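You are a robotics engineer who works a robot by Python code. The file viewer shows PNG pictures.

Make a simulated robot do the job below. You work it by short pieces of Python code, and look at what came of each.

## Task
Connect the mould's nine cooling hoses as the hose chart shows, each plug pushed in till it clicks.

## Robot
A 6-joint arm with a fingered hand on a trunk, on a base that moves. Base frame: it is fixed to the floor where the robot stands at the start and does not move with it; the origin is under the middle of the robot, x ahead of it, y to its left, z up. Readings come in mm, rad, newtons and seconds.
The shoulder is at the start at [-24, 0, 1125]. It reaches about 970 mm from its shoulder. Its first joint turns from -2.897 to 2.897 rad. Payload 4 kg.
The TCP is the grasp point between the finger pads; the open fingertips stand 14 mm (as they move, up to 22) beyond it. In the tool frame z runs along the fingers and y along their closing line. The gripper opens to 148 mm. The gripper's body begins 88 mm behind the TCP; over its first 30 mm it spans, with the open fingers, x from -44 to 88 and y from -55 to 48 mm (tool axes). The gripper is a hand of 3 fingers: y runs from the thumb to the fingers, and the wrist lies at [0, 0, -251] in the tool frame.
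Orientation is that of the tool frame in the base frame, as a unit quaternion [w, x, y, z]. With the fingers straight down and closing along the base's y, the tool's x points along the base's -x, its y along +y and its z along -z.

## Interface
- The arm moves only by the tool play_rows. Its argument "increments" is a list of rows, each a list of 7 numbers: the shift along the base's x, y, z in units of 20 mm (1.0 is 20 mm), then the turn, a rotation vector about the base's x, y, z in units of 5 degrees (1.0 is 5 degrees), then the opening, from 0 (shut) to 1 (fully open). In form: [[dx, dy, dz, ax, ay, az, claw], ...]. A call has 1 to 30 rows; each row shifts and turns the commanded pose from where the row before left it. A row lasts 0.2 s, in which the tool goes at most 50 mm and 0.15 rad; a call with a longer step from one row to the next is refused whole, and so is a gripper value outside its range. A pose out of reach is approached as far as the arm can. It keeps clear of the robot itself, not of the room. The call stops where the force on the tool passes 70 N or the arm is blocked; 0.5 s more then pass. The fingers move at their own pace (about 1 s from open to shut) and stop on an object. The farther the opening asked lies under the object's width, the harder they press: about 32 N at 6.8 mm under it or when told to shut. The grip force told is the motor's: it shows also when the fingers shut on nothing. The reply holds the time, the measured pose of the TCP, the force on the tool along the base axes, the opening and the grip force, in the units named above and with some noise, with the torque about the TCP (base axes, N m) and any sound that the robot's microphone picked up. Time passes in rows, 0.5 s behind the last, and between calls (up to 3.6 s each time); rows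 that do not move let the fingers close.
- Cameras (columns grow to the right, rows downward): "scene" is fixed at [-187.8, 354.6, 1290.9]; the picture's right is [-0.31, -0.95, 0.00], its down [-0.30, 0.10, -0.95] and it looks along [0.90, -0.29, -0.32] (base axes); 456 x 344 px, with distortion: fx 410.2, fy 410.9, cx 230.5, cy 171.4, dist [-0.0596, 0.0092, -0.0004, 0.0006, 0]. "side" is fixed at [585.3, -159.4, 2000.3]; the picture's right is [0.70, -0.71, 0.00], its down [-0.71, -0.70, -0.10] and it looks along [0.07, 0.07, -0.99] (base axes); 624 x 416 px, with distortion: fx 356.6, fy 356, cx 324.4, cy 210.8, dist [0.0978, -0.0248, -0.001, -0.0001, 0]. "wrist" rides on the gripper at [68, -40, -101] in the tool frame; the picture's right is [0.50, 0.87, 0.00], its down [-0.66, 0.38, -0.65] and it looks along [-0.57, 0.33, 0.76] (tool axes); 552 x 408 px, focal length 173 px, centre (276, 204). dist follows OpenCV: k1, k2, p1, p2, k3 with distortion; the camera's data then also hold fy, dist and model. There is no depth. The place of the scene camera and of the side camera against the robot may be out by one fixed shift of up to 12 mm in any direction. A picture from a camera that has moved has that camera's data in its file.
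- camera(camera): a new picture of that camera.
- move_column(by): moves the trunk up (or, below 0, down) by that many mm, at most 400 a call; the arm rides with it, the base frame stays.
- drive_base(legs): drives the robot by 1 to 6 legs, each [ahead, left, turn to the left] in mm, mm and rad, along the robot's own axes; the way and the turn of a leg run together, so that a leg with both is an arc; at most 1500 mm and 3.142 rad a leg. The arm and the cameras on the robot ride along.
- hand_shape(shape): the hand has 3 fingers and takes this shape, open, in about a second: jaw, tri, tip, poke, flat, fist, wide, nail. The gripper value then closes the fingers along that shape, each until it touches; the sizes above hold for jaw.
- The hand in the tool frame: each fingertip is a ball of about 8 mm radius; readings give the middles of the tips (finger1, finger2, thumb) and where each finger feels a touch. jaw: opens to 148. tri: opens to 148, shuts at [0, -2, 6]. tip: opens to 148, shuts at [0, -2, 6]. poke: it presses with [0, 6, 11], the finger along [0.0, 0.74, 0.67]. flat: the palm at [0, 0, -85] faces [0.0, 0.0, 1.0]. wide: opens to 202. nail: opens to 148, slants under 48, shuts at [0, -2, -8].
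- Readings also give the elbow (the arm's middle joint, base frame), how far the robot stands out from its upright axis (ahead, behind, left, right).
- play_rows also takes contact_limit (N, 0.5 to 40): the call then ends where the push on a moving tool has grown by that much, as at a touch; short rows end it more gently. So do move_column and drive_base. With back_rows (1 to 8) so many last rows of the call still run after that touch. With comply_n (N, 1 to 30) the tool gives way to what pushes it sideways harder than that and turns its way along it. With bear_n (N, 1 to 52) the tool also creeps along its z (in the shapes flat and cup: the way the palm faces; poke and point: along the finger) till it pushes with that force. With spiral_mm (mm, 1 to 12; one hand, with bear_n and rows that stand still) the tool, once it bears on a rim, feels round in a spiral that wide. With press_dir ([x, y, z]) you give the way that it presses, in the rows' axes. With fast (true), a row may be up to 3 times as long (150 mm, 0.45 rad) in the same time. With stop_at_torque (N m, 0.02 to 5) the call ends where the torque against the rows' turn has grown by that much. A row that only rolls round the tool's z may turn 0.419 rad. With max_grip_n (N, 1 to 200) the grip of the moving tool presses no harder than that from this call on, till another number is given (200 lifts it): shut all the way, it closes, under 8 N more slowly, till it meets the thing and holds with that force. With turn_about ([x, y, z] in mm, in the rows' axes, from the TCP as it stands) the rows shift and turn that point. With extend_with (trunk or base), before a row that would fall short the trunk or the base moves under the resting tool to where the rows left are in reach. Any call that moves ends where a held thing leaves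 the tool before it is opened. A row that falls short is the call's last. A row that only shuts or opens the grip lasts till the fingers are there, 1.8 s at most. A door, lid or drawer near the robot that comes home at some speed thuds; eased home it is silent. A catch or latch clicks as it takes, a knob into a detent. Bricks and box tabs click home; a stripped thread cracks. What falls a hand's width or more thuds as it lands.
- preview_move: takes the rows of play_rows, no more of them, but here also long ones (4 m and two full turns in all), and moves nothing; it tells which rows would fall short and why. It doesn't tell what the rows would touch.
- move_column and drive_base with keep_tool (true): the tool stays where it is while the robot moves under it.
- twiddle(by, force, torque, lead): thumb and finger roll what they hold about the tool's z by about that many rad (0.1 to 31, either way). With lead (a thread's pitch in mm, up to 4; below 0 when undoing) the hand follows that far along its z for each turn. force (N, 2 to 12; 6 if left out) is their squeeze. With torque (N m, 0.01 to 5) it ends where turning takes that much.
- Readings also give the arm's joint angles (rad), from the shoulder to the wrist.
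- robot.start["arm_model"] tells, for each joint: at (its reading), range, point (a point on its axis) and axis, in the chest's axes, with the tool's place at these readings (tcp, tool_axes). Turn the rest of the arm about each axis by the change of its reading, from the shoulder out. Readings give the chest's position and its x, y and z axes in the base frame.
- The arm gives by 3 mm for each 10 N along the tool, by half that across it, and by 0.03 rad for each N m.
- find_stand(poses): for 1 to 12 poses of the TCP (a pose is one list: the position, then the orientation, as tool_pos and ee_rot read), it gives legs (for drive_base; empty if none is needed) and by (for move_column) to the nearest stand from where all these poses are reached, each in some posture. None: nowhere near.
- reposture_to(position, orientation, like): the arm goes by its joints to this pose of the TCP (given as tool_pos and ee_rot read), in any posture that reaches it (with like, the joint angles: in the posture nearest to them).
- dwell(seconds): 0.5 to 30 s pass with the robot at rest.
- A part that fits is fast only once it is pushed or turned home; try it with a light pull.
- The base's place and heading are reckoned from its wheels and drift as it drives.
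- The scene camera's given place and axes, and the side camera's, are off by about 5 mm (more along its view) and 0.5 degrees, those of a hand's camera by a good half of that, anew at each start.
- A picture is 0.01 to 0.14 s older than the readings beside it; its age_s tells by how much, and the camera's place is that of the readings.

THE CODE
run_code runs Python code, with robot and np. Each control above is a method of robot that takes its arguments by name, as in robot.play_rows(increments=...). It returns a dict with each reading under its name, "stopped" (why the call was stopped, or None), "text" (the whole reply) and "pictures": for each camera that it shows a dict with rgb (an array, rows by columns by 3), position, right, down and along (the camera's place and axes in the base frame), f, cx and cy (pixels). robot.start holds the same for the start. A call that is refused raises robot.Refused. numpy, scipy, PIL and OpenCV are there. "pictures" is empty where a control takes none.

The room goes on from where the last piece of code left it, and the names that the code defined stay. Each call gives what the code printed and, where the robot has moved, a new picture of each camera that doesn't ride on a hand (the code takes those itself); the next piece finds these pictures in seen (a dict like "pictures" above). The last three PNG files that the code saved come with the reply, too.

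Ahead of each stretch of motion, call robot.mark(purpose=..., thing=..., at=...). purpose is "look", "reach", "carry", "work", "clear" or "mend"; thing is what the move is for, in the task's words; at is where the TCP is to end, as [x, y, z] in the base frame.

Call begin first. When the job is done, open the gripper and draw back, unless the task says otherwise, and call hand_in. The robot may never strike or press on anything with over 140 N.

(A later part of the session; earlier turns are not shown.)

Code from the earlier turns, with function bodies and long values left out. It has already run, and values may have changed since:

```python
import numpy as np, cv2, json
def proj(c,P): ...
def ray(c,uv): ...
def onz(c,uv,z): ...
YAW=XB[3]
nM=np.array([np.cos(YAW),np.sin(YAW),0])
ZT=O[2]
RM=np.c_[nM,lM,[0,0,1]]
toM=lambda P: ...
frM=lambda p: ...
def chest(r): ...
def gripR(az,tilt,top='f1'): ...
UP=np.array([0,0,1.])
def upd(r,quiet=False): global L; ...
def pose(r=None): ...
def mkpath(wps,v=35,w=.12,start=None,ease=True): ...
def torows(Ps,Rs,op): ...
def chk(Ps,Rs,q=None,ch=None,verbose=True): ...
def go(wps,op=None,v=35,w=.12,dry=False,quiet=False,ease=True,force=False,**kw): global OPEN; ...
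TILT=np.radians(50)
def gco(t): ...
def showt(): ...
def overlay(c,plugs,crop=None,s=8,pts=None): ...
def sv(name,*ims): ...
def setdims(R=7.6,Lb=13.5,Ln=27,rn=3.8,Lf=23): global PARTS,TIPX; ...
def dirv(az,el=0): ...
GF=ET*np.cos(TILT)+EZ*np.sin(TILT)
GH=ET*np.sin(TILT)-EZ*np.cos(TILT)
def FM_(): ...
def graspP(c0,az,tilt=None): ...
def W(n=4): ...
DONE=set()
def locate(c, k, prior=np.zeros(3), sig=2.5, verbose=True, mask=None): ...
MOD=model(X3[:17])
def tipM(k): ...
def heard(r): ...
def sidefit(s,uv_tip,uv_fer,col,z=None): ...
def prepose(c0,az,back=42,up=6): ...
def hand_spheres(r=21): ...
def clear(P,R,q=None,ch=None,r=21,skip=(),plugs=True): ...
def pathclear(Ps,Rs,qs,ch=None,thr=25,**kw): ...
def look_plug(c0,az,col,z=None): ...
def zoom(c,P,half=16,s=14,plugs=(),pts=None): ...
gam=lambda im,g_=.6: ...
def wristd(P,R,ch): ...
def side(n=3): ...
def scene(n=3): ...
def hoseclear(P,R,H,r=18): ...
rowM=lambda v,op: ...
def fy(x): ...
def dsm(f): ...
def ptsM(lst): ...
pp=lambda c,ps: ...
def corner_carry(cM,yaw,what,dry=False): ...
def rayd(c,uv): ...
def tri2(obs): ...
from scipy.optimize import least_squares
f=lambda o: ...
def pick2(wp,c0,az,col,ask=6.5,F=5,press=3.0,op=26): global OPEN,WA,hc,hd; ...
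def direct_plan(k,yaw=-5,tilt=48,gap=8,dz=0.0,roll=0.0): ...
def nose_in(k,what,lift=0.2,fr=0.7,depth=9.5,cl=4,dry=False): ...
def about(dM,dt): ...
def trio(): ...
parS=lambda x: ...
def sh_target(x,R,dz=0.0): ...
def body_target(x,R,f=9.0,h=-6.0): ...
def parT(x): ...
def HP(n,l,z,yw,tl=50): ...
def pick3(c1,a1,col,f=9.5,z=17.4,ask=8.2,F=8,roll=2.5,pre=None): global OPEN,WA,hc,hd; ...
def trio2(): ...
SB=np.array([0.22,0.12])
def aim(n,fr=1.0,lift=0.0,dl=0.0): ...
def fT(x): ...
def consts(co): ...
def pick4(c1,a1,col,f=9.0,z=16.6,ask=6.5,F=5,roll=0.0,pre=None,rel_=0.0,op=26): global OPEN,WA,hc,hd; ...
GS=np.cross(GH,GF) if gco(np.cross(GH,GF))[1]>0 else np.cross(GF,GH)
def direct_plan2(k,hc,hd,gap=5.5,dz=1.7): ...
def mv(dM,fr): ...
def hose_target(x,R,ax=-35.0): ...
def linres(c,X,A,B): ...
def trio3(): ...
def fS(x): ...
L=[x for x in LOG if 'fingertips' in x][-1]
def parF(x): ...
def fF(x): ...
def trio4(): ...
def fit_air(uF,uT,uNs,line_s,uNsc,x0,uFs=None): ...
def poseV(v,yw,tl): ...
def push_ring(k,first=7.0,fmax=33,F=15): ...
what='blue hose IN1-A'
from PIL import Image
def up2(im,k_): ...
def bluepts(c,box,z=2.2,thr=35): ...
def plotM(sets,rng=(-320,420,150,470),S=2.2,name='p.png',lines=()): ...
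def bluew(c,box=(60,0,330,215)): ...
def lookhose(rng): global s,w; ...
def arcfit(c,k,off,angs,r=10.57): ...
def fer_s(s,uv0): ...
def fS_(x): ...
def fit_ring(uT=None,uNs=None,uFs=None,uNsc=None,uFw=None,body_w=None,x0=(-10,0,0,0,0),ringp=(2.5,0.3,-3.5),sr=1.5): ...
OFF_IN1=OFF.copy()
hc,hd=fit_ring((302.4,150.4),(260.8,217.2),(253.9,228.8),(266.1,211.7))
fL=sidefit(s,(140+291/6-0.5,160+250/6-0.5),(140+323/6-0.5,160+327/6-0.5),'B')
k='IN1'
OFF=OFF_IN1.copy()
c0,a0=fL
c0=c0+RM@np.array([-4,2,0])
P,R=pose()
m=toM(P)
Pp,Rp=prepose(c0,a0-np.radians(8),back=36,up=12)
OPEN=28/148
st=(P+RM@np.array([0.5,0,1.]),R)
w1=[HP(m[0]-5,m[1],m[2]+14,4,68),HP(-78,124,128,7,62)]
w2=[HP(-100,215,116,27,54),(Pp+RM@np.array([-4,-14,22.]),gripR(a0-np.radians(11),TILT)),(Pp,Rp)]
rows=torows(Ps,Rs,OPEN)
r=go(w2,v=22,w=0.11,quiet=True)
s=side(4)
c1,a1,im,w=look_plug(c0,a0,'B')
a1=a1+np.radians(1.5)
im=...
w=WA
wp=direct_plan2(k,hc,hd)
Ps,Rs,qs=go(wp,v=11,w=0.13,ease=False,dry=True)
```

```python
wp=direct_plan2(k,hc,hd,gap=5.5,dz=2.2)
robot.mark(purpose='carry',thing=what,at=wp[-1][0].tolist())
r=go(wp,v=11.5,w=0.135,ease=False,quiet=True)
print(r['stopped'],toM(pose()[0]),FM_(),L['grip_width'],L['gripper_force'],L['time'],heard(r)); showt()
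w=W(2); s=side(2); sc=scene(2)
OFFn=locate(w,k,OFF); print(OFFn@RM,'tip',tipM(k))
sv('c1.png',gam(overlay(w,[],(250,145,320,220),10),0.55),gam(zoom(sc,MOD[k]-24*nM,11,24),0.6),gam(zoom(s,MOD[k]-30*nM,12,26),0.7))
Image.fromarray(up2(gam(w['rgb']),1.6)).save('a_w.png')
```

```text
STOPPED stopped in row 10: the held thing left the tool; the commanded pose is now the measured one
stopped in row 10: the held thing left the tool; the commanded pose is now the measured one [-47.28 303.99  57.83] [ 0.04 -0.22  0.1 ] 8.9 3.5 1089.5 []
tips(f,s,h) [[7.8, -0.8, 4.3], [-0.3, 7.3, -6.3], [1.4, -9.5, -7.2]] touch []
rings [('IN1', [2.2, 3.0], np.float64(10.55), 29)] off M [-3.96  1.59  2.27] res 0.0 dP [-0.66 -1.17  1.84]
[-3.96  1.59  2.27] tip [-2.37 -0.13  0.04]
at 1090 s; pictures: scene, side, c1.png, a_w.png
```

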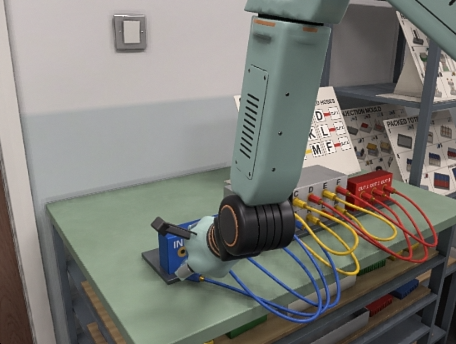

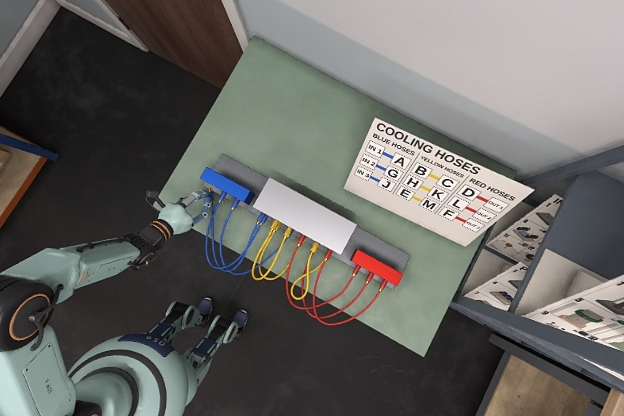

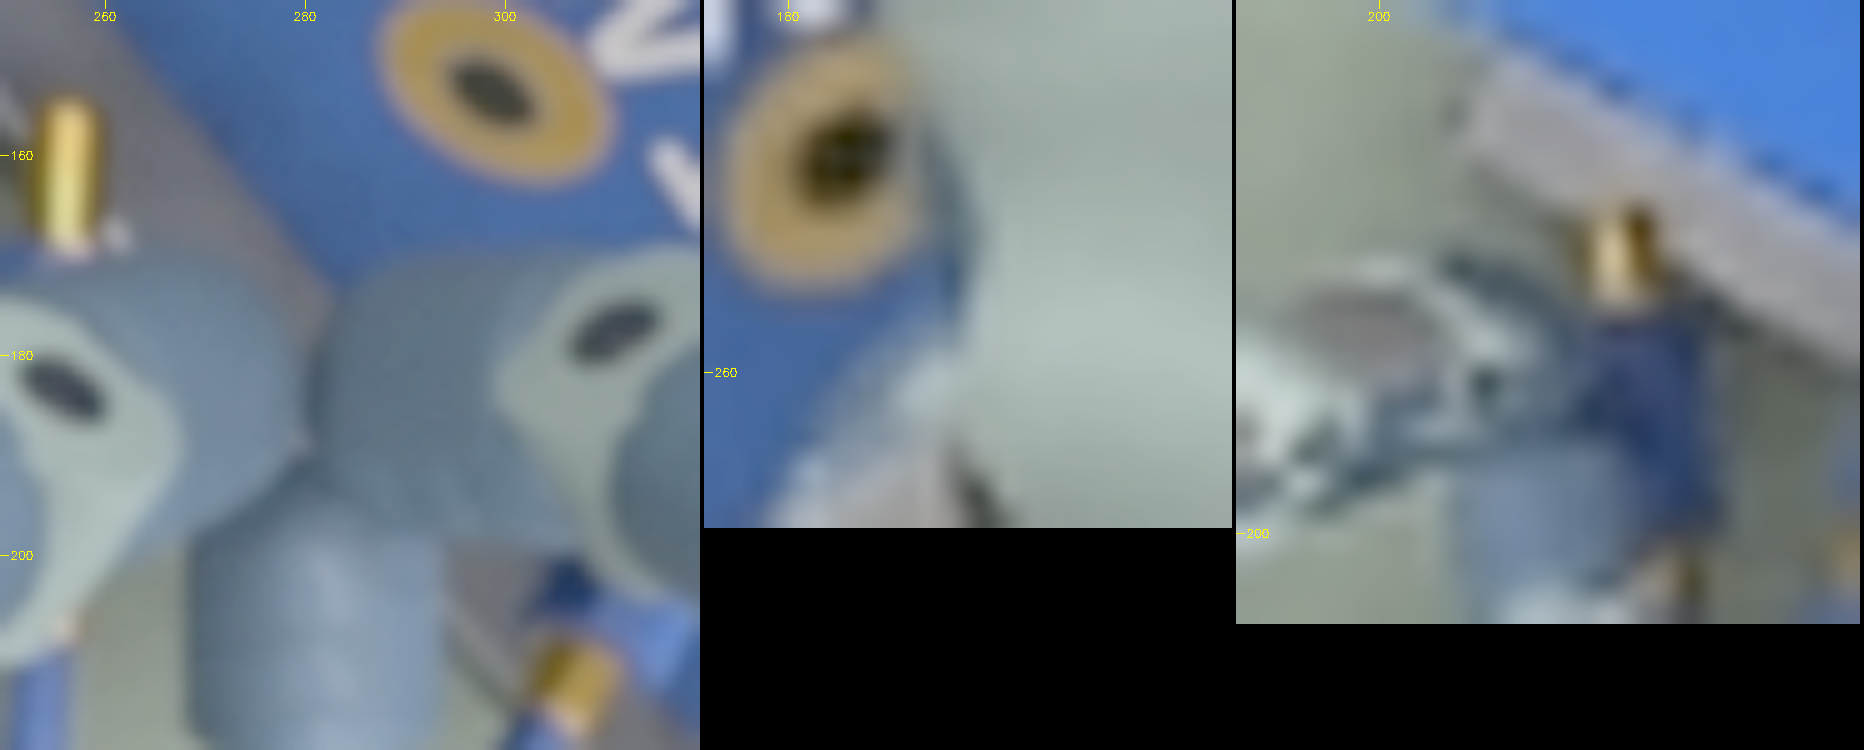

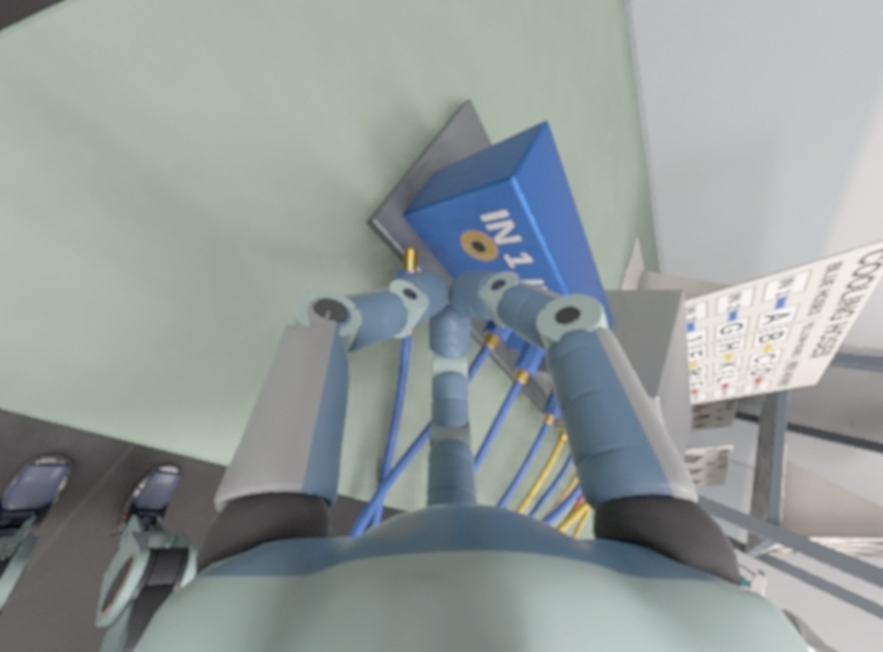

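```python
w=W(4); s=side(6); sc=scene(6)
sv('c1.png',gam(overlay(w,[],(225,135,305,260),6),0.55),gam(zoom(sc,frM(np.array([-45,295,10.])),26,11),0.6),gam(zoom(s,frM(np.array([-45,295,10.])),18,16),0.7))
Image.fromarray(up2(gam(sc['rgb'])[220:344,150:360],5)).save('a_scene.png')
Image.fromarray(up2(gam(s['rgb'])[160:300,140:300],6)).save('a_side.png')
```

```text
at 1090 s; pictures: c1.png, a_scene.png, a_side.png
```

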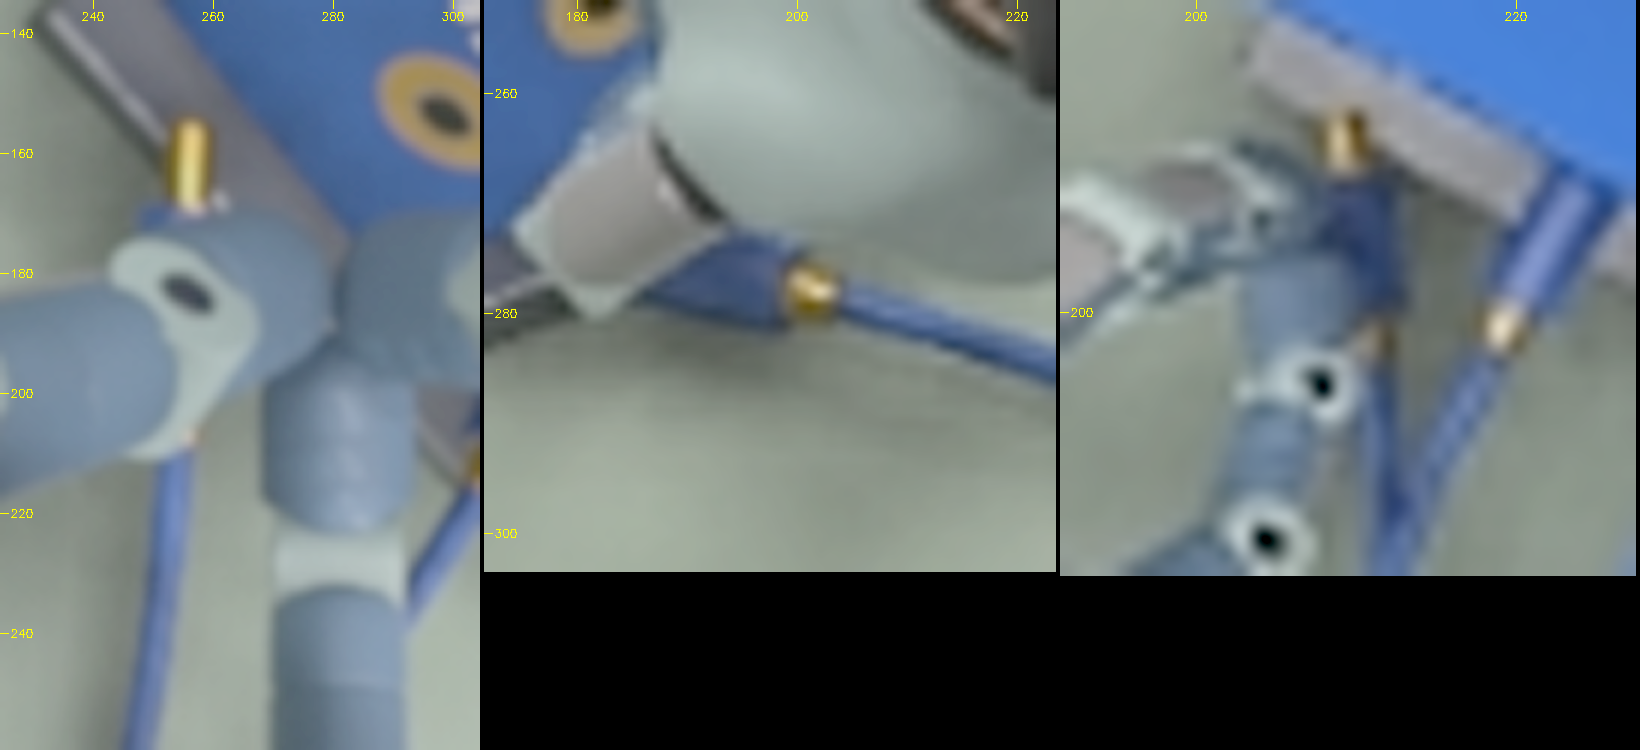

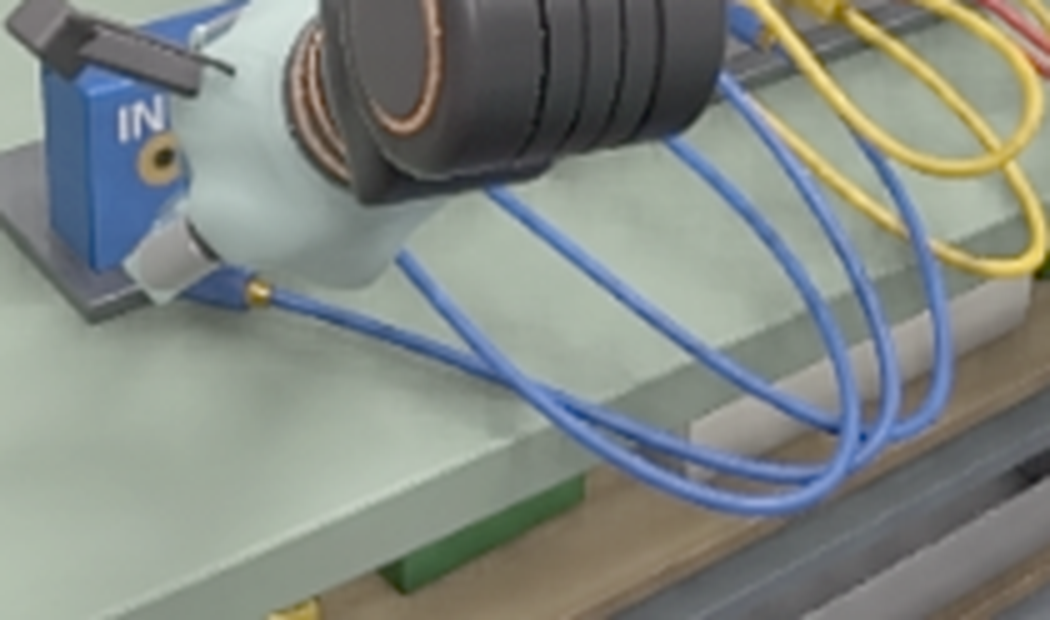

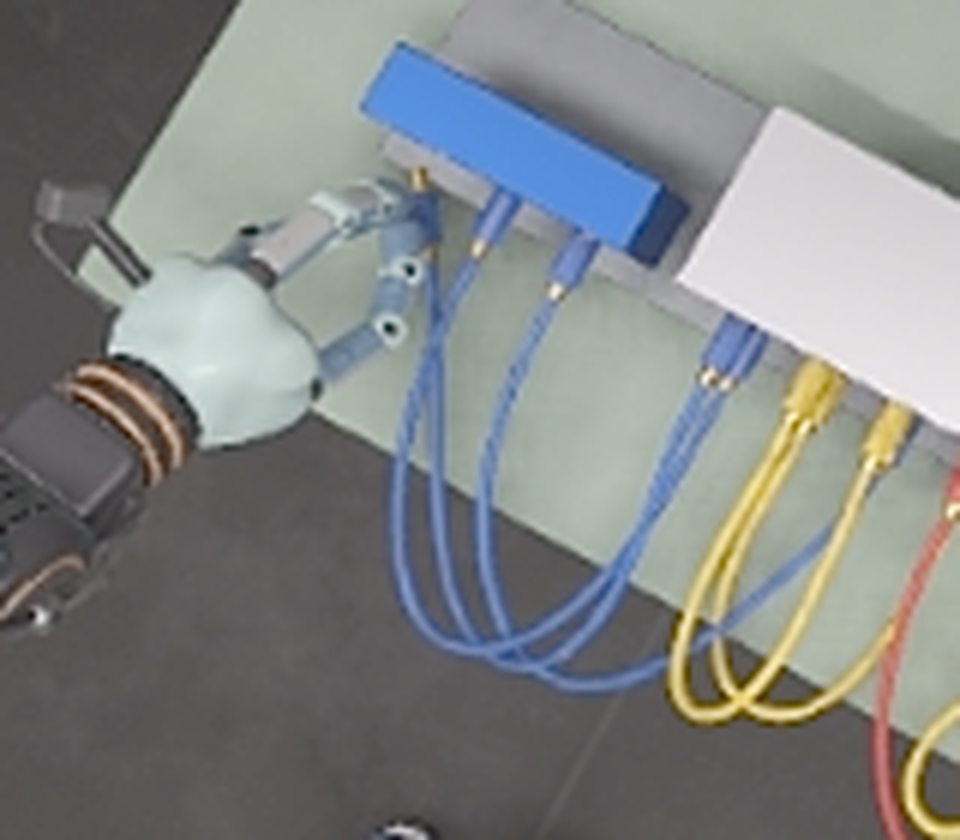

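```python
OFF=RM@np.array([-4.5,1.9,1.7])
def fT_(x):
    c=frM(x[:3]); d=dirv(YAW+x[3],x[4]); r_=list((proj(w,c+TIPX*d)[0]-(256.0,155.8))/0.7)+[linres(w,c-20*d,(255.8,169),(253.8,202.8))/0.7]
    r_+=list((proj(s,c-OFF+20.8*d)[0]-np.array((209.3,189.4))-SB)/0.3)+list((proj(s,c-OFF-18*d)[0]-np.array((211.4,201.75))-SB)/0.3)+list((proj(sc,c-OFF-18*d)[0]-(201.4,278.1))/0.4)
    return r_
o=least_squares(fT_,[-35,300,10,0.6,0.05]); xT=o.x; print(xT[:3].round(1),np.degrees(xT[3:]).round(1),o.fun.round(1))
cT=frM(xT[:3]); dT=dirv(YAW+xT[3],xT[4]); print('tip',toM(cT+TIPX*dT),'ferrule',toM(cT-18*dT))
# hoses from side + scene polylines
def poly3(pl_s,pl_sc):
    out=[]; A=np.array(pl_sc,float)
    for uv in pl_s:
        v_=ray(s,uv); ts=np.linspace(1020,1400,1500); X=s['position']+ts[:,None]*v_; q=proj(sc,X)
        dd=np.min([np.linalg.norm(q-(a+np.clip(((q-a)@(b-a))/((b-a)@(b-a)),0,1)[:,None]*(b-a)),axis=1) for a,b in zip(A[:-1],A[1:])],axis=0)
        i=dd.argmin(); out.append(np.r_[toM(X[i]),dd[i]])
    return np.array(out)
fs=lambda p:[(140+u/6-0.5,160+v/6-0.5) for u,v in p]; fc=lambda p:[(150+u/5-0.5,220+v/5-0.5) for u,v in p]
Hf=poly3(fs([(434,290),(435,400),(437,480),(443,560),(460,620),(490,660)]),fc([(270,296),(380,335),(500,378),(600,420),(700,458),(780,476),(830,470),(870,448)])); print(Hf.round(1))
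H2=poly3(fs([(465,280),(440,335),(415,400),(400,470),(398,550),(415,615),(460,650)]),fc([(310,165),(400,256),(470,345),(540,405),(620,462),(700,500),(770,512),(820,490)])); print(H2.round(1))
```

```text
[-38.4 301.8  13.4] [38.2  4.4] [-0.   0.2  0.2 -0.1 -0.3 -0.4 -1.3  1.1  0.1]
tip [-16.86 318.74  15.55] ferrule [-52.5  290.68  12.04]
[[ -65.1  278.2    8.4    0.1]
 [-115.4  249.4    4.4    0. ]
 [-151.8  228.4   -0.6    0. ]
 [-187.3  205.8   -6.9    0. ]
 [-210.7  182.8  -10.4    0. ]
 [-220.3  157.3   -5.5    0. ]]
[[ -51.4  256.4   40.9    0.1]
 [ -82.3  254.9   35.     0. ]
 [-118.6  253.    21.8    0. ]
 [-155.1  244.9    9.2    0. ]
 [-193.2  227.9   -2.9    0. ]
 [-219.3  204.4   -9.2    0. ]
 [-224.4  175.1  -11.8    3. ]]
at 1090 s; pictures: none, as the robot has not moved
```

```python
P,R=pose(); sp=hand_spheres(9.5); C_=P+sp[:,:3]@R.T
print('model finger2',[ (i,toM(C_[i]).round(0).tolist(),sp[i,3]) for i in range(10,20)])
for uv,z_ in (((207.8,204.5),60),((204.5,214.2),75)): print(toM(onz(s,np.array(uv)+SB,ZT+z_)+OFF).round(1))
from scipy.interpolate import interp1d
H2p=np.vstack([[-40,256.6,46.5],H2[:6,:3]])+OFF@RM; tt=np.r_[0,np.cumsum(np.linalg.norm(np.diff(H2p,axis=0),axis=1))]
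H2d=interp1d(tt,H2p,axis=0)(np.linspace(0,tt[-1],90))
def f2tip(P,R,r): return P+R@(hand_spheres(r)[10,:3])
def poseF2(n,l,z,yw,r,tl=50):
    R=gripR(YAW+np.radians(yw),np.radians(tl)); P=frM(np.array([n,l,0.]))-R@hand_spheres(r)[10,:3]; P[2]=ZT+z; return P,R
def plugclear(P,R,r,c,d):
    sp=hand_spheres(r); C_=P+sp[:,:3]@R.T; q=C_-c; a=q@d; rad=np.linalg.norm(q-a[:,None]*d,axis=1); out=[]
    for lo,hi,rr in ((14,27.5,3.6),(-14,14,7.6),(-23,-14,4.8),(-70,-23,2.2)):
        dd=np.hypot(np.maximum(np.maximum(lo-a,a-hi),0),np.maximum(rad-rr,0))-sp[:,3]; out.append((round(dd.min(),1),int(dd.argmin())))
    return out
for yw,r_,nn,ll in ((-18,29,-52,276),(-22,30,-52,276),(-22,30,-50,277),(-26,31,-52,276)):
    P_,R_=poseF2(nn,ll,25,yw,r_); cl=clear(P_-OFF*np.array([1,1,0]),R_,r=r_)
    print(yw,toM(P_).round(1),{k_:(round(v_[0],1),v_[1]) for k_,v_ in cl.items() if v_[0]<15},hoseclear(P_,R_,H2d,r_),plugclear(P_,R_,r_,cT,dT))
```

```text
model finger2 [(10, [-46.0, 296.0, 50.0], np.float64(8.0)), (11, [-52.0, 292.0, 51.0], np.float64(8.666666666666666)), (12, [-58.0, 288.0, 52.0], np.float64(9.333333333333334)), (13, [-64.0, 284.0, 53.0], np.float64(10.0)), (14, [-76.0, 278.0, 56.0], np.float64(10.333333333333334)), (15, [-87.0, 272.0, 59.0], np.float64(10.666666666666666)), (16, [-99.0, 267.0, 62.0], np.float64(11.0)), (17, [-109.0, 272.0, 74.0], np.float64(11.666666666666666)), (18, [-118.0, 278.0, 85.0], np.float64(12.333333333333334)), (19, [-141.0, 289.0, 110.0], np.float64(21.0))]
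[-63.8 278.   61.7]
[-92.8 266.4  76.7]
-18 [-39.7 298.4  25. ] {'blue': (np.float64(3.6), 3), 'plate': (np.float64(8.2), 20), 'table': (np.float64(2.3), 11)} (np.float64(1.2), 16, array([-96.3 , 256.32,  33.25])) [(np.float64(5.1), 20), (np.float64(1.2), 20), (np.float64(0.1), 10), (np.float64(-5.1), 13)]
-22 [-37.6 298.2  25. ] {'blue': (np.float64(1.4), 3), 'plate': (np.float64(4.2), 20), 'table': (np.float64(1.9), 11), 'plugIN2': (np.float64(14.7), 1)} (np.float64(5.0), 16, array([-96.3 , 256.32,  33.25])) [(np.float64(3.3), 20), (np.float64(0.4), 20), (np.float64(0.1), 10), (np.float64(-6.6), 13)]
-22 [-35.6 299.2  25. ] {'blue': (np.float64(-0.6), 3), 'plate': (np.float64(2.3), 20), 'table': (np.float64(1.9), 11)} (np.float64(6.0), 16, array([-94.18, 256.43,  34.02])) [(np.float64(2.9), 20), (np.float64(1.4), 20), (np.float64(-0.2), 10), (np.float64(-6.2), 13)]
-26 [-35.4 297.8  25. ] {'blue': (np.float64(-0.7), 3), 'plate': (np.float64(0.2), 20), 'table': (np.float64(1.6), 11), 'plugIN2': (np.float64(12.6), 1)} (np.float64(8.1), 15, array([-92.05, 256.54,  34.79])) [(np.float64(1.3), 20), (np.float64(1.0), 20), (np.float64(0.2), 10), (np.float64(-8.0), 13)]
at 1090 s; pictures: none, as the robot has not moved
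```

```python
OPEN=40/148
Pa,Ra=poseF2(-53,275,25.3,-17,29,51)
w1=[(Pa+RM@np.array([-5,1,24.]),gripR(YAW+np.radians(-14),np.radians(50))),(Pa+RM@np.array([-0.5,-0.5,8.]),Ra),(Pa,Ra)]
w2=[poseF2(-52,288,25.0,-2,29,50),poseF2(-50,301,25.0,20,29,50)]
Ps,Rs,qs=go(w1+w2,v=7,w=0.09,dry=True)
for p,r_ in list(zip(Ps,Rs))[::2]:
    cl=clear(p-OFF*np.array([1,1,0]),r_,r=29); print(toM(p).round(0),{k_:(round(v_[0],1),v_[1]) for k_,v_ in cl.items() if v_[0]<10},hoseclear(p,r_,H2d,29)[:2])
robot.mark(purpose='mend',thing=what,at=w2[-1][0].tolist())
r=go(w1,v=8,w=0.09,quiet=True)
print(r['stopped'],toM(pose()[0]),FM_(),L['grip_width'],heard(r)); showt()
w=W(3); s=side(3); sc=scene(3)
sv('c1.png',gam(overlay(w,[],(225,115,335,260),5),0.55),gam(zoom(sc,frM(np.array([-45,295,10.])),26,11),0.6),gam(zoom(s,frM(np.array([-50,295,10.])),22,14),0.7))
```

```text
rows 14 ikerr 0.0000 margin 0.34 maxstep 0.14 minJ6 0.74 qend [ 0.04  0.77  2.22 -0.25 -0.79  1.08]
[-47. 304.  58.] {} (np.float64(-1.9), 13)
[-47. 299.  51.] {} (np.float64(-5.1), 13)
[-43. 297.  38.] {'blue': (np.float64(6.8), 3)} (np.float64(-2.5), 15)
[-41. 298.  25.] {'blue': (np.float64(5.7), 3), 'table': (np.float64(2.4), 21)} (np.float64(-0.8), 16)
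[-45. 308.  25.] {'blue': (np.float64(7.6), 3), 'table': (np.float64(2.3), 21)} (np.float64(-0.1), 16)
[-48. 317.  25.] {'table': (np.float64(2.3), 11)} (np.float64(0.4), 16)
[-52. 324.  25.] {'table': (np.float64(2.3), 11)} (np.float64(0.0), 16)
[-54. 326.  25.] {'table': (np.float64(2.3), 11)} (np.float64(-0.5), 16)
None [-43.6  297.21  24.63] [0.75 0.4  0.6 ] 39.8 []
tips(f,s,h) [[22.3, -0.3, 17.4], [-3.5, 23.7, -13.5], [-4.7, -25.0, -14.8]] touch []
at 1091 s; pictures: scene, side, c1.png
```

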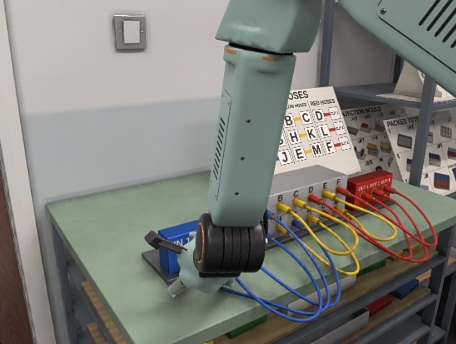

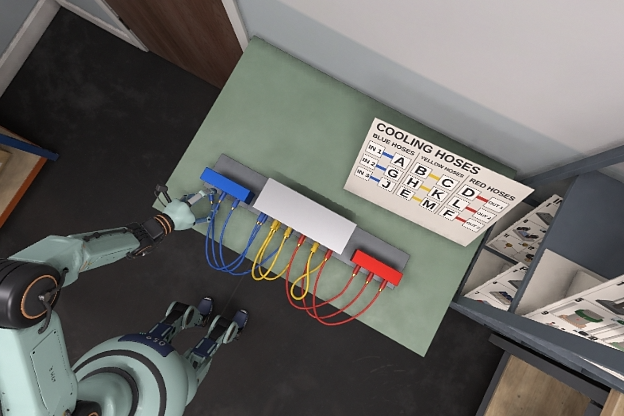

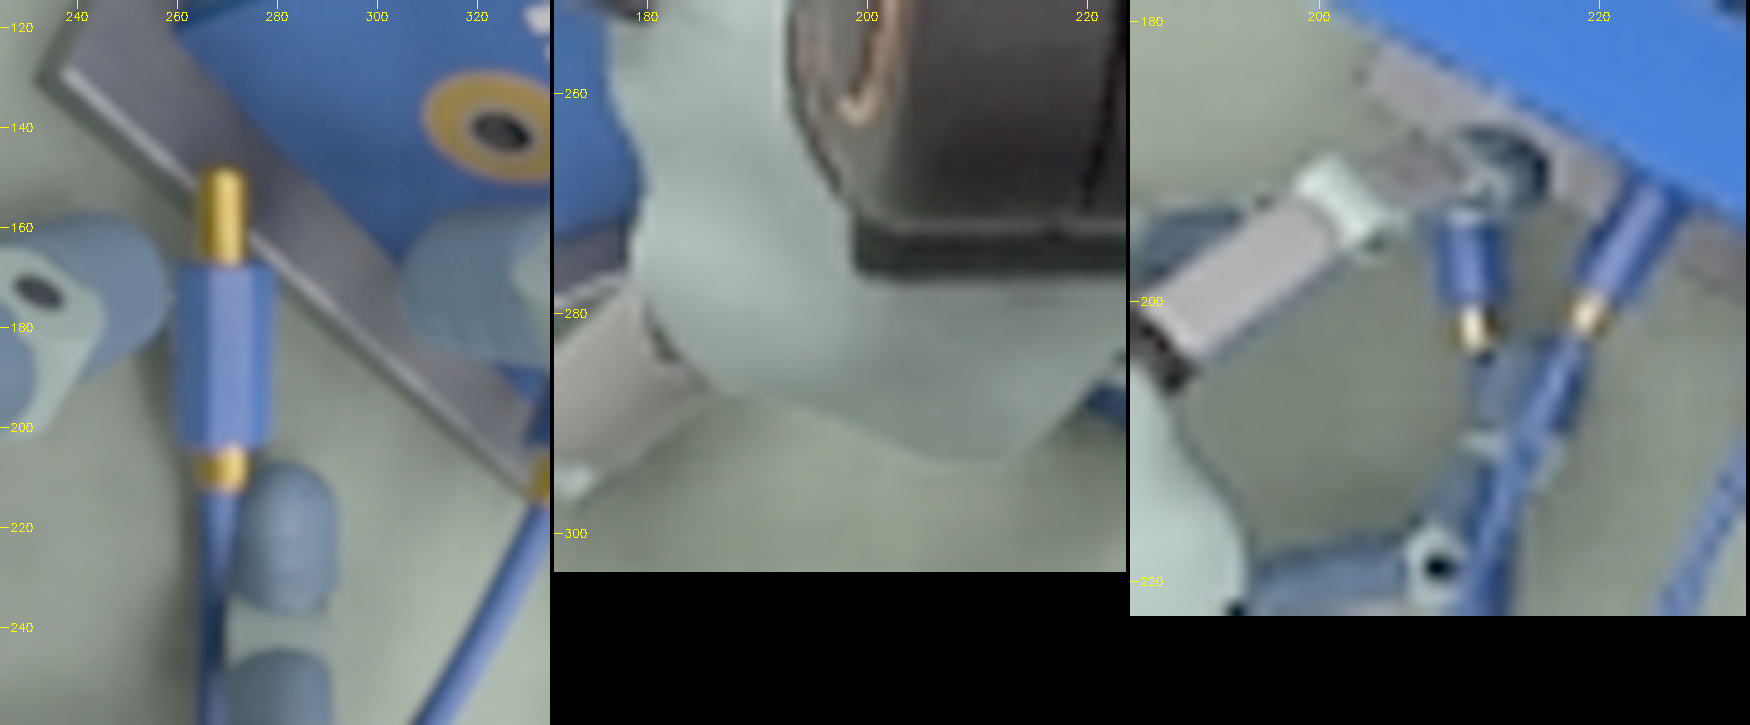

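```python
w2=[poseF2(-51,287,24.3,-3,28,50),poseF2(-48,300,24.3,20,28,50)]
r=go(w2,v=6,w=0.09,quiet=True)
print(r['stopped'],toM(pose()[0]),FM_(),L['grip_width'],heard(r)); showt()
w=W(4); s=side(4); sc=scene(4)
sv('c1.png',gam(overlay(w,[],(225,115,335,260),5),0.55),gam(zoom(sc,frM(np.array([-45,320,10.])),26,11),0.6),gam(zoom(s,frM(np.array([-45,320,10.])),22,14),0.7))
```

```text
None [-51.31 324.98  25.73] [-0.14  0.57  0.4 ] 39.9 []
tips(f,s,h) [[22.3, -0.3, 17.4], [-3.5, 23.7, -13.5], [-4.7, -25.0, -14.8]] touch []
at 1094 s; pictures: scene, side, c1.png
```

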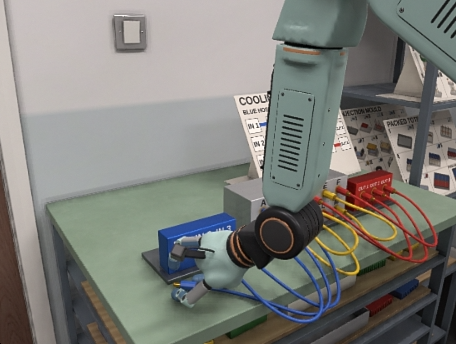

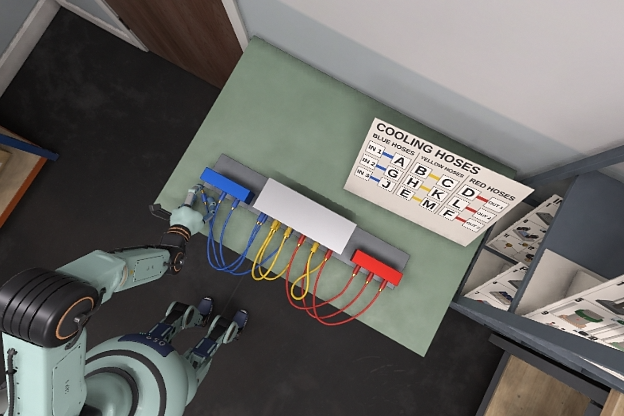

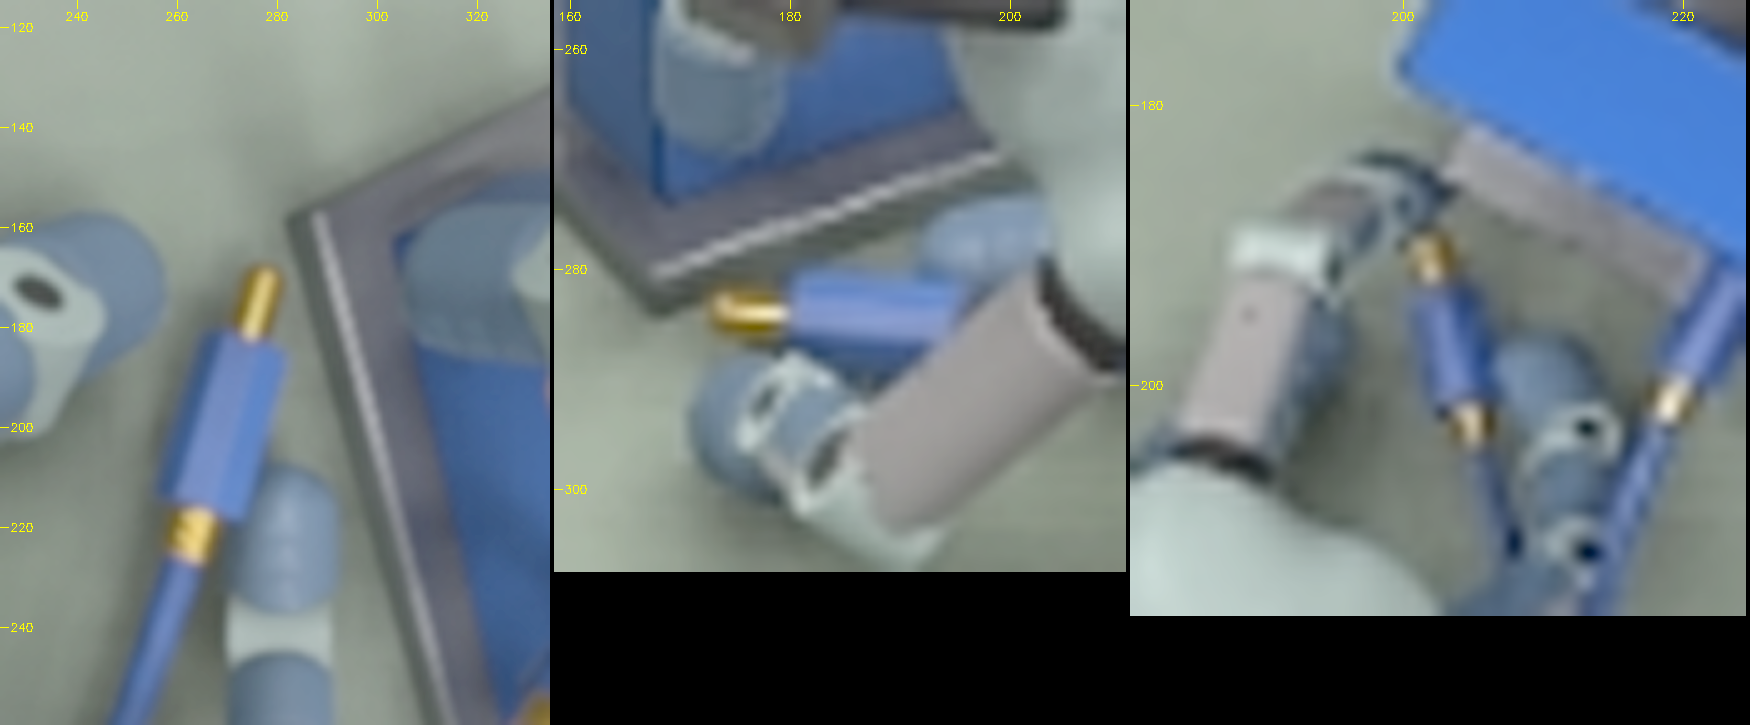

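```python
cS,aS=sidefit(s,(200+(1425-1403)/14,180+(238-105)/14),(200+(1470-1403)/14,180+(424-105)/14),'B')
c1,a1,im,w=look_plug(cS+RM@np.array([-4.5,2,0]),aS,'B')
P,R=pose(); t2=P+R@np.array(L['fingertips'][1]); d_=dirv(a1); lft=dirv(a1+np.pi/2)
print('finger2',toM(t2),'axial',(t2-c1)@d_,'lat',(t2-c1)@lft)
for cl_,yw in ((318,45),(325,46),(332,47),(338,48)):
    cc=frM(np.array([-56,cl_,7.6])); aa=YAW+np.radians(yw); Pg=cc-7.5*dirv(aa); Pg[2]=ZT+17.3; Rg=gripR(aa,TILT)
    cl=clear(Pg-OFF*np.array([1,1,0]),Rg,r=21); print(cl_,{k_:(round(v_[0],1),v_[1]) for k_,v_ in cl.items() if v_[0]<15},hoseclear(Pg,Rg,H2d,21))
sv('a1.png',gam(im))
```

```text
side fit M [-48.1  315.28   7.6 ] dir 44.0 err 0.31
wrist fit M [-51.27 318.24   7.6 ] dir 47.5 moved [1.3 1.  0. ] err 0.142 dP [ 0.38 -1.69  0.79]
finger2 [-46.5  301.55  12.14] axial -9.078398487733613 lat -14.803643658391627
318 {'table': (np.float64(-2.3), 11)} (np.float64(-2.5), 17, array([-74.52, 257.4 ,  39.03]))
325 {'table': (np.float64(-2.3), 11), 'plugIN2': (np.float64(13.6), 16)} (np.float64(-8.3), 17, array([-74.52, 257.4 ,  39.03]))
332 {'table': (np.float64(-2.3), 11), 'plugIN2': (np.float64(13.0), 16)} (np.float64(-10.7), 17, array([-72.3 , 257.5 ,  39.46]))
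338 {'table': (np.float64(-2.3), 11), 'plugIN2': (np.float64(13.0), 17)} (np.float64(-6.8), 17, array([-70.08, 257.61,  39.88]))
at 1094 s; pictures: a1.png
```

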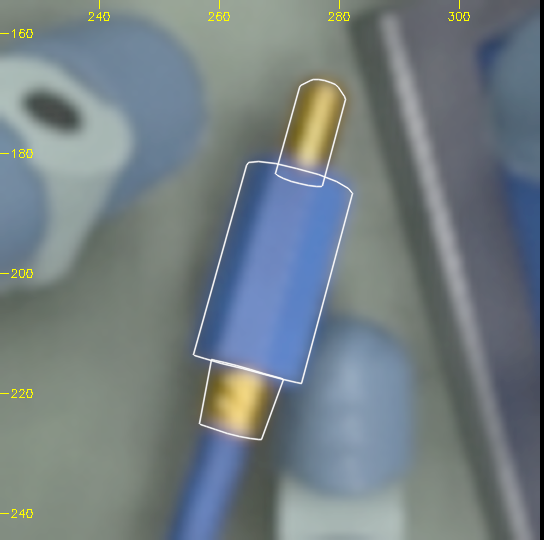

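```python
wp=[HP(-61,326.5,24.2,33,50),HP(-75,330,23.6,49,50)]
r=go(wp,op=27/148,v=6,w=0.09,quiet=True)
print(r['stopped'],toM(pose()[0]),FM_(),L['grip_width'],heard(r)); showt()
s=side(4); sc=scene(4)
c1,a1,im,w=look_plug(frM(np.array([-67.5,333.2,7.6])),YAW+np.radians(49),'B')
sv('a1.png',gam(im),gam(zoom(s,frM(np.array([-65,320,10.])),22,14),0.7))
Image.fromarray(up2(gam(w['rgb']),1.6)).save('a_w.png')
```

```text
None [-75.9  329.05  23.03] [-1.8   1.28  0.5 ] 27.0 []
tips(f,s,h) [[17.8, 0.9, 12.8], [-2.6, 19.9, -13.1], [-2.8, -18.7, -11.4]] touch []
wrist fit M [-72.18 327.55   7.6 ] dir 56.4 moved [-4.7 -5.6  0. ] err 0.141 dP [ 1.72 -0.62  1.1 ]
at 1096 s; pictures: scene, side, a1.png, a_w.png
```

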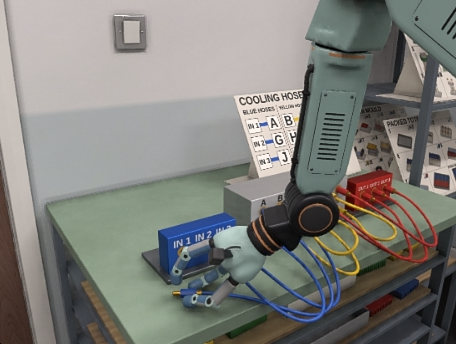

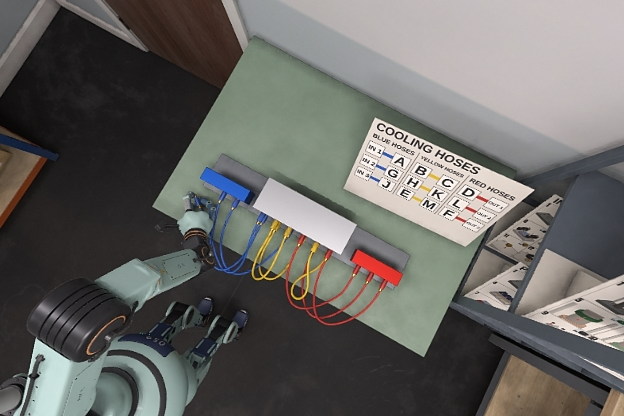

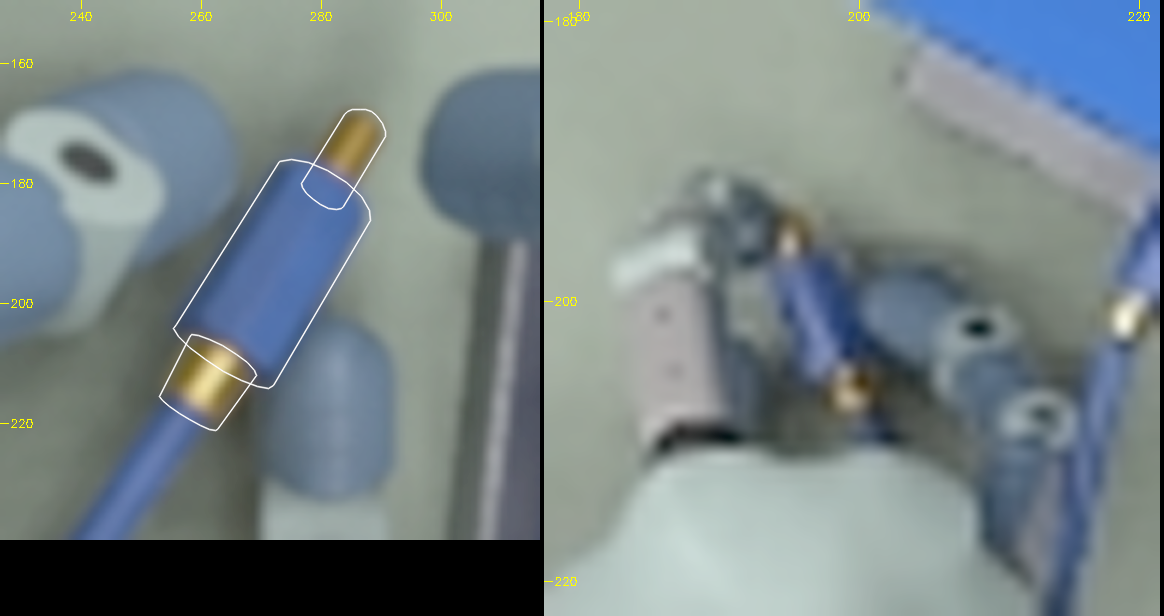

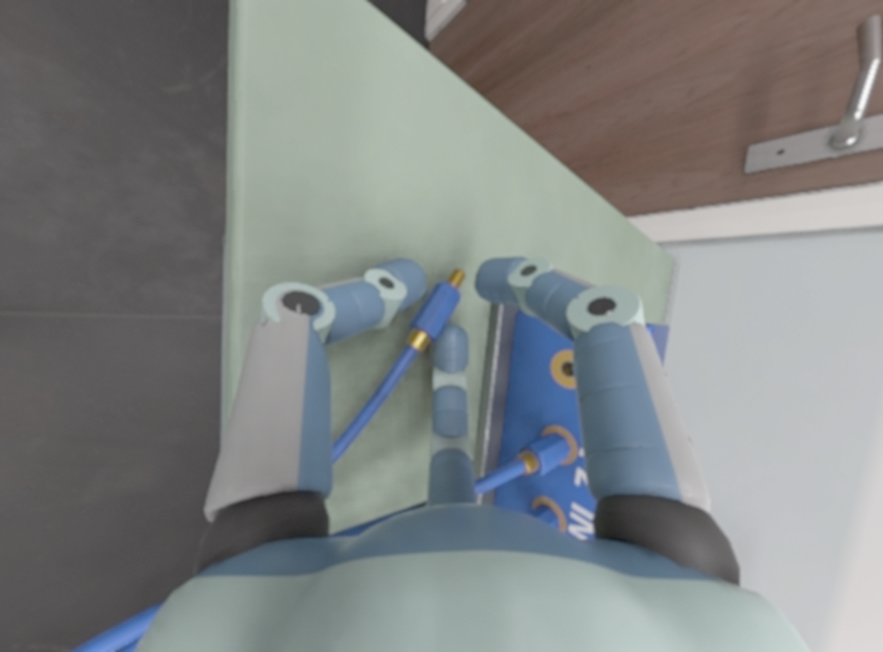

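```python
wp=[HP(-81,326.5,23.2,52,50),HP(-87,329.3,23.3,55,50)]
r=go(wp,v=4.5,w=0.06,ease=False,quiet=True)
print(r['stopped'],toM(pose()[0]),FM_(),L['grip_width'],heard(r)); showt()
s=side(4); sc=scene(4)
cS,aS=None,None
c1,a1,im,w=look_plug(frM(np.array([-79.7,332.6,7.6])),YAW+np.radians(56),'B')
P,R=pose(); print('in hand',gco(R.T@(c1-P)).round(1))
sv('a1.png',gam(im),gam(zoom(s,frM(np.array([-70,315,10.])),22,14),0.7))
```

```text
None [-85.14 329.26  23.23] [0.07 0.92 0.6 ] 27.1 []
tips(f,s,h) [[17.8, 0.9, 12.8], [-1.5, 19.0, -11.6], [-2.8, -18.7, -11.4]] touch []
wrist fit M [-80.53 331.35   7.6 ] dir 59.4 moved [-0.8 -1.3  0. ] err 0.180 dP [-0.14 -1.05  1.21]
in hand [  4.2   2.5 -15.7]
at 1097 s; pictures: scene, side, a1.png
```

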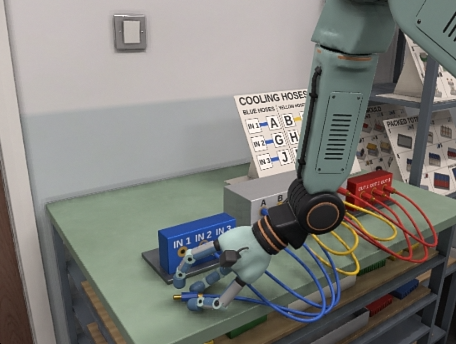

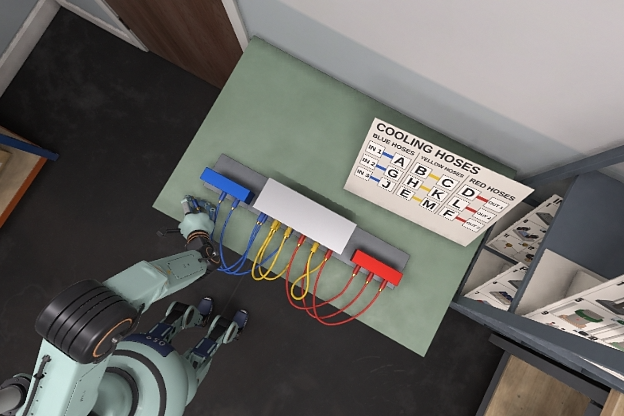

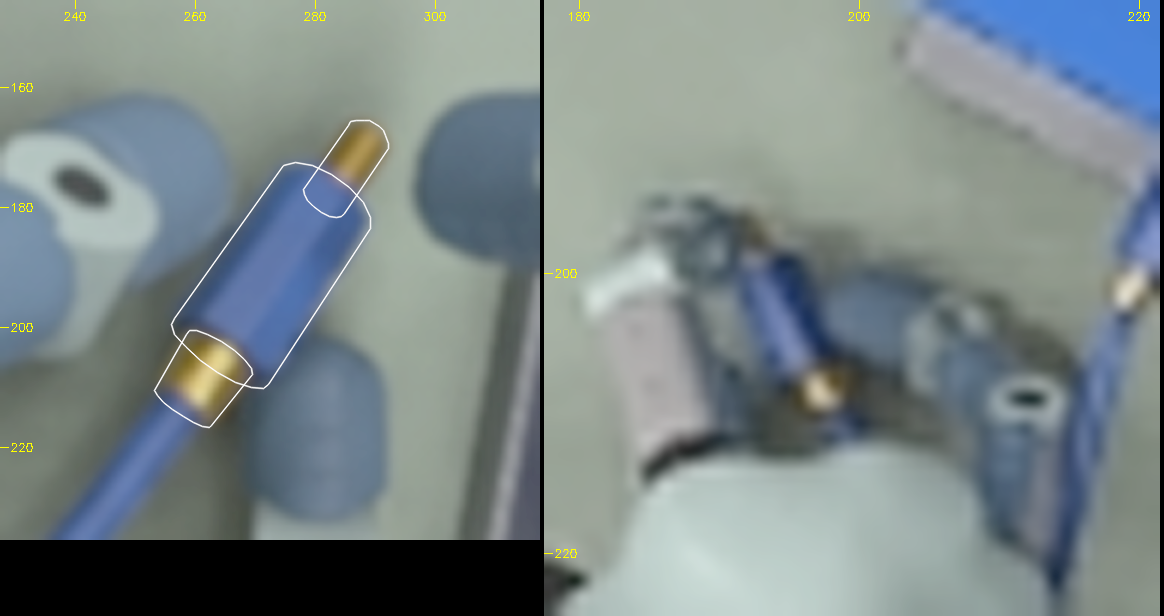

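```python
robot.mark(purpose='reach',thing=what,at=(np.array(c1)-6.8*dirv(a1)+np.array([0,0,9.])).tolist())
im=pick4(c1,a1,'B',f=6.8,rel_=-0.5,z=15.6)
w=WA
sv('a1.png',gam(im))
print(toM(pose()[0]),L['time'])
```

```text
down [-1.4  1.2  2.1] [-2.2  1.8 11.6]
tips(f,s,h) [[17.8, 0.9, 12.8], [-1.7, 18.0, -10.2], [-2.4, -15.4, -10.3]] touch [None, [-1.7, 20.9, -19.8], [1.4, -13.7, -19.8]]
grip 5.2 14.8 [-3.   0.9  6.6] None tcp z 16.6
tips(f,s,h) [[9.6, -0.6, 5.1], [0.3, 14.6, -7.6], [-0.9, -13.1, -9.0]] touch [[13.3, 0.2, -0.9], [0.3, 9.3, -9.3], [0.8, -7.5, -12.6]]
in hand [  8.41   1.29 -10.26] yaw,pitch [-0.7  -1.14] tip [ 35.9    0.96 -10.81] alts [(0.186, -1.1)] res [ 1.44 -3.55]
[-86.36 324.93  16.63] 1099.5
at 1100 s; pictures: scene, side, a1.png
```

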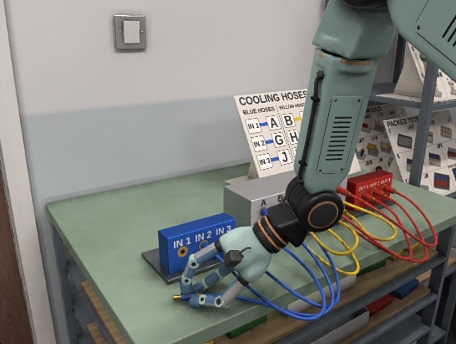

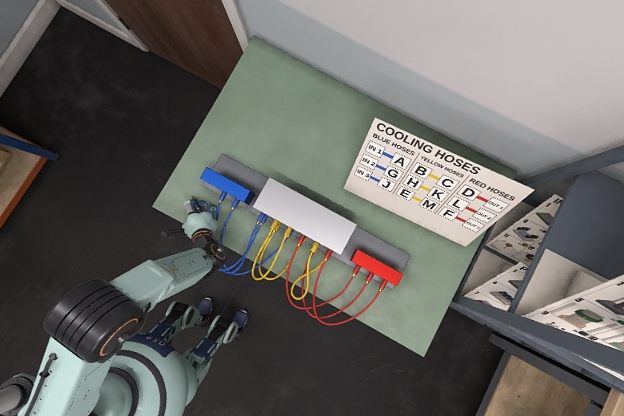

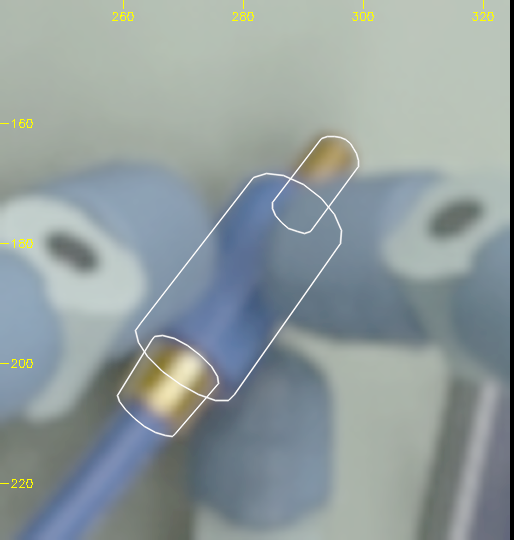

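```python
P,R=pose()
Gm=np.c_[GF,GS,GH]
hd_p=Gm@np.array([np.cos(0.07),-np.sin(0.07),0.04]); hd_p/=np.linalg.norm(hd_p); hc_p=Gm@np.array([8.0,0.8,-10.0])
R2=gripR(YAW+np.radians(3),np.radians(48.5))
P2=MOD[k]+OFF-6*nM+2.8*UP-R2@(hc_p+TIPX*hd_p); m2=toM(P2); print(m2, (R2@hd_p)@RM)
wp=[HP(-85,325,22,52,50),HP(-74,323,29,29,49.5),HP(-62,314,46,12,49),(P2+RM@np.array([-6,2.5,-1.5]),gripR(YAW+np.radians(4.5),np.radians(48.5))),(P2,R2)]
Ps,Rs,qs=go(wp,v=14,w=0.145,ease=False,dry=True)
for p,r_ in zip(Ps,Rs):
    cl=clear(p-OFF*np.array([1,1,0]),r_,r=15); z_=r_[:,2]@RM
    print(toM(p).round(0),round(np.degrees(np.arctan2(z_[1],z_[0]))),'nose',toM(p+r_@(hc_p+TIPX*hd_p)).round(0),{k_:(round(v_[0],1),v_[1]) for k_,v_ in cl.items() if v_[0]<12},hoseclear(p,r_,H2d,15)[:2])
```

```text
[-45.22 300.74  61.66] [0.99 0.12 0.01]
rows 8 ikerr 0.0001 margin 0.30 maxstep 0.22 minJ6 0.66 qend [-0.04  0.66  2.22  0.18 -0.66  1.  ]
[-86. 325.  17.] 59 nose [-69. 356.   8.] {'table': (np.float64(-0.7), 11)} (np.float64(-12.4), 17)
[-85. 325.  23.] 51 nose [-63. 353.  14.] {'table': (np.float64(5.3), 11)} (np.float64(-9.7), 17)
[-82. 325.  25.] 43 nose [-56. 350.  16.] {'table': (np.float64(7.7), 11)} (np.float64(-7.8), 16)
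[-77. 324.  27.] 35 nose [-49. 345.  18.] {'table': (np.float64(9.5), 11)} (np.float64(-8.9), 16)
[-73. 323.  30.] 27 nose [-42. 340.  21.] {} (np.float64(-7.2), 16)
[-67. 319.  38.] 19 nose [-35. 331.  28.] {} (np.float64(-1.5), 16)
[-61. 313.  47.] 12 nose [-27. 322.  37.] {} (np.float64(4.1), 15)
[-56. 307.  57.] 7 nose [-21. 312.  47.] {} (np.float64(7.6), 14)
[-45. 301.  62.] 3 nose [-10. 304.  52.] {'plugIN2': (np.float64(8.0), 13)} (np.float64(6.6), 13)
at 1100 s; pictures: none, as the robot has not moved
```

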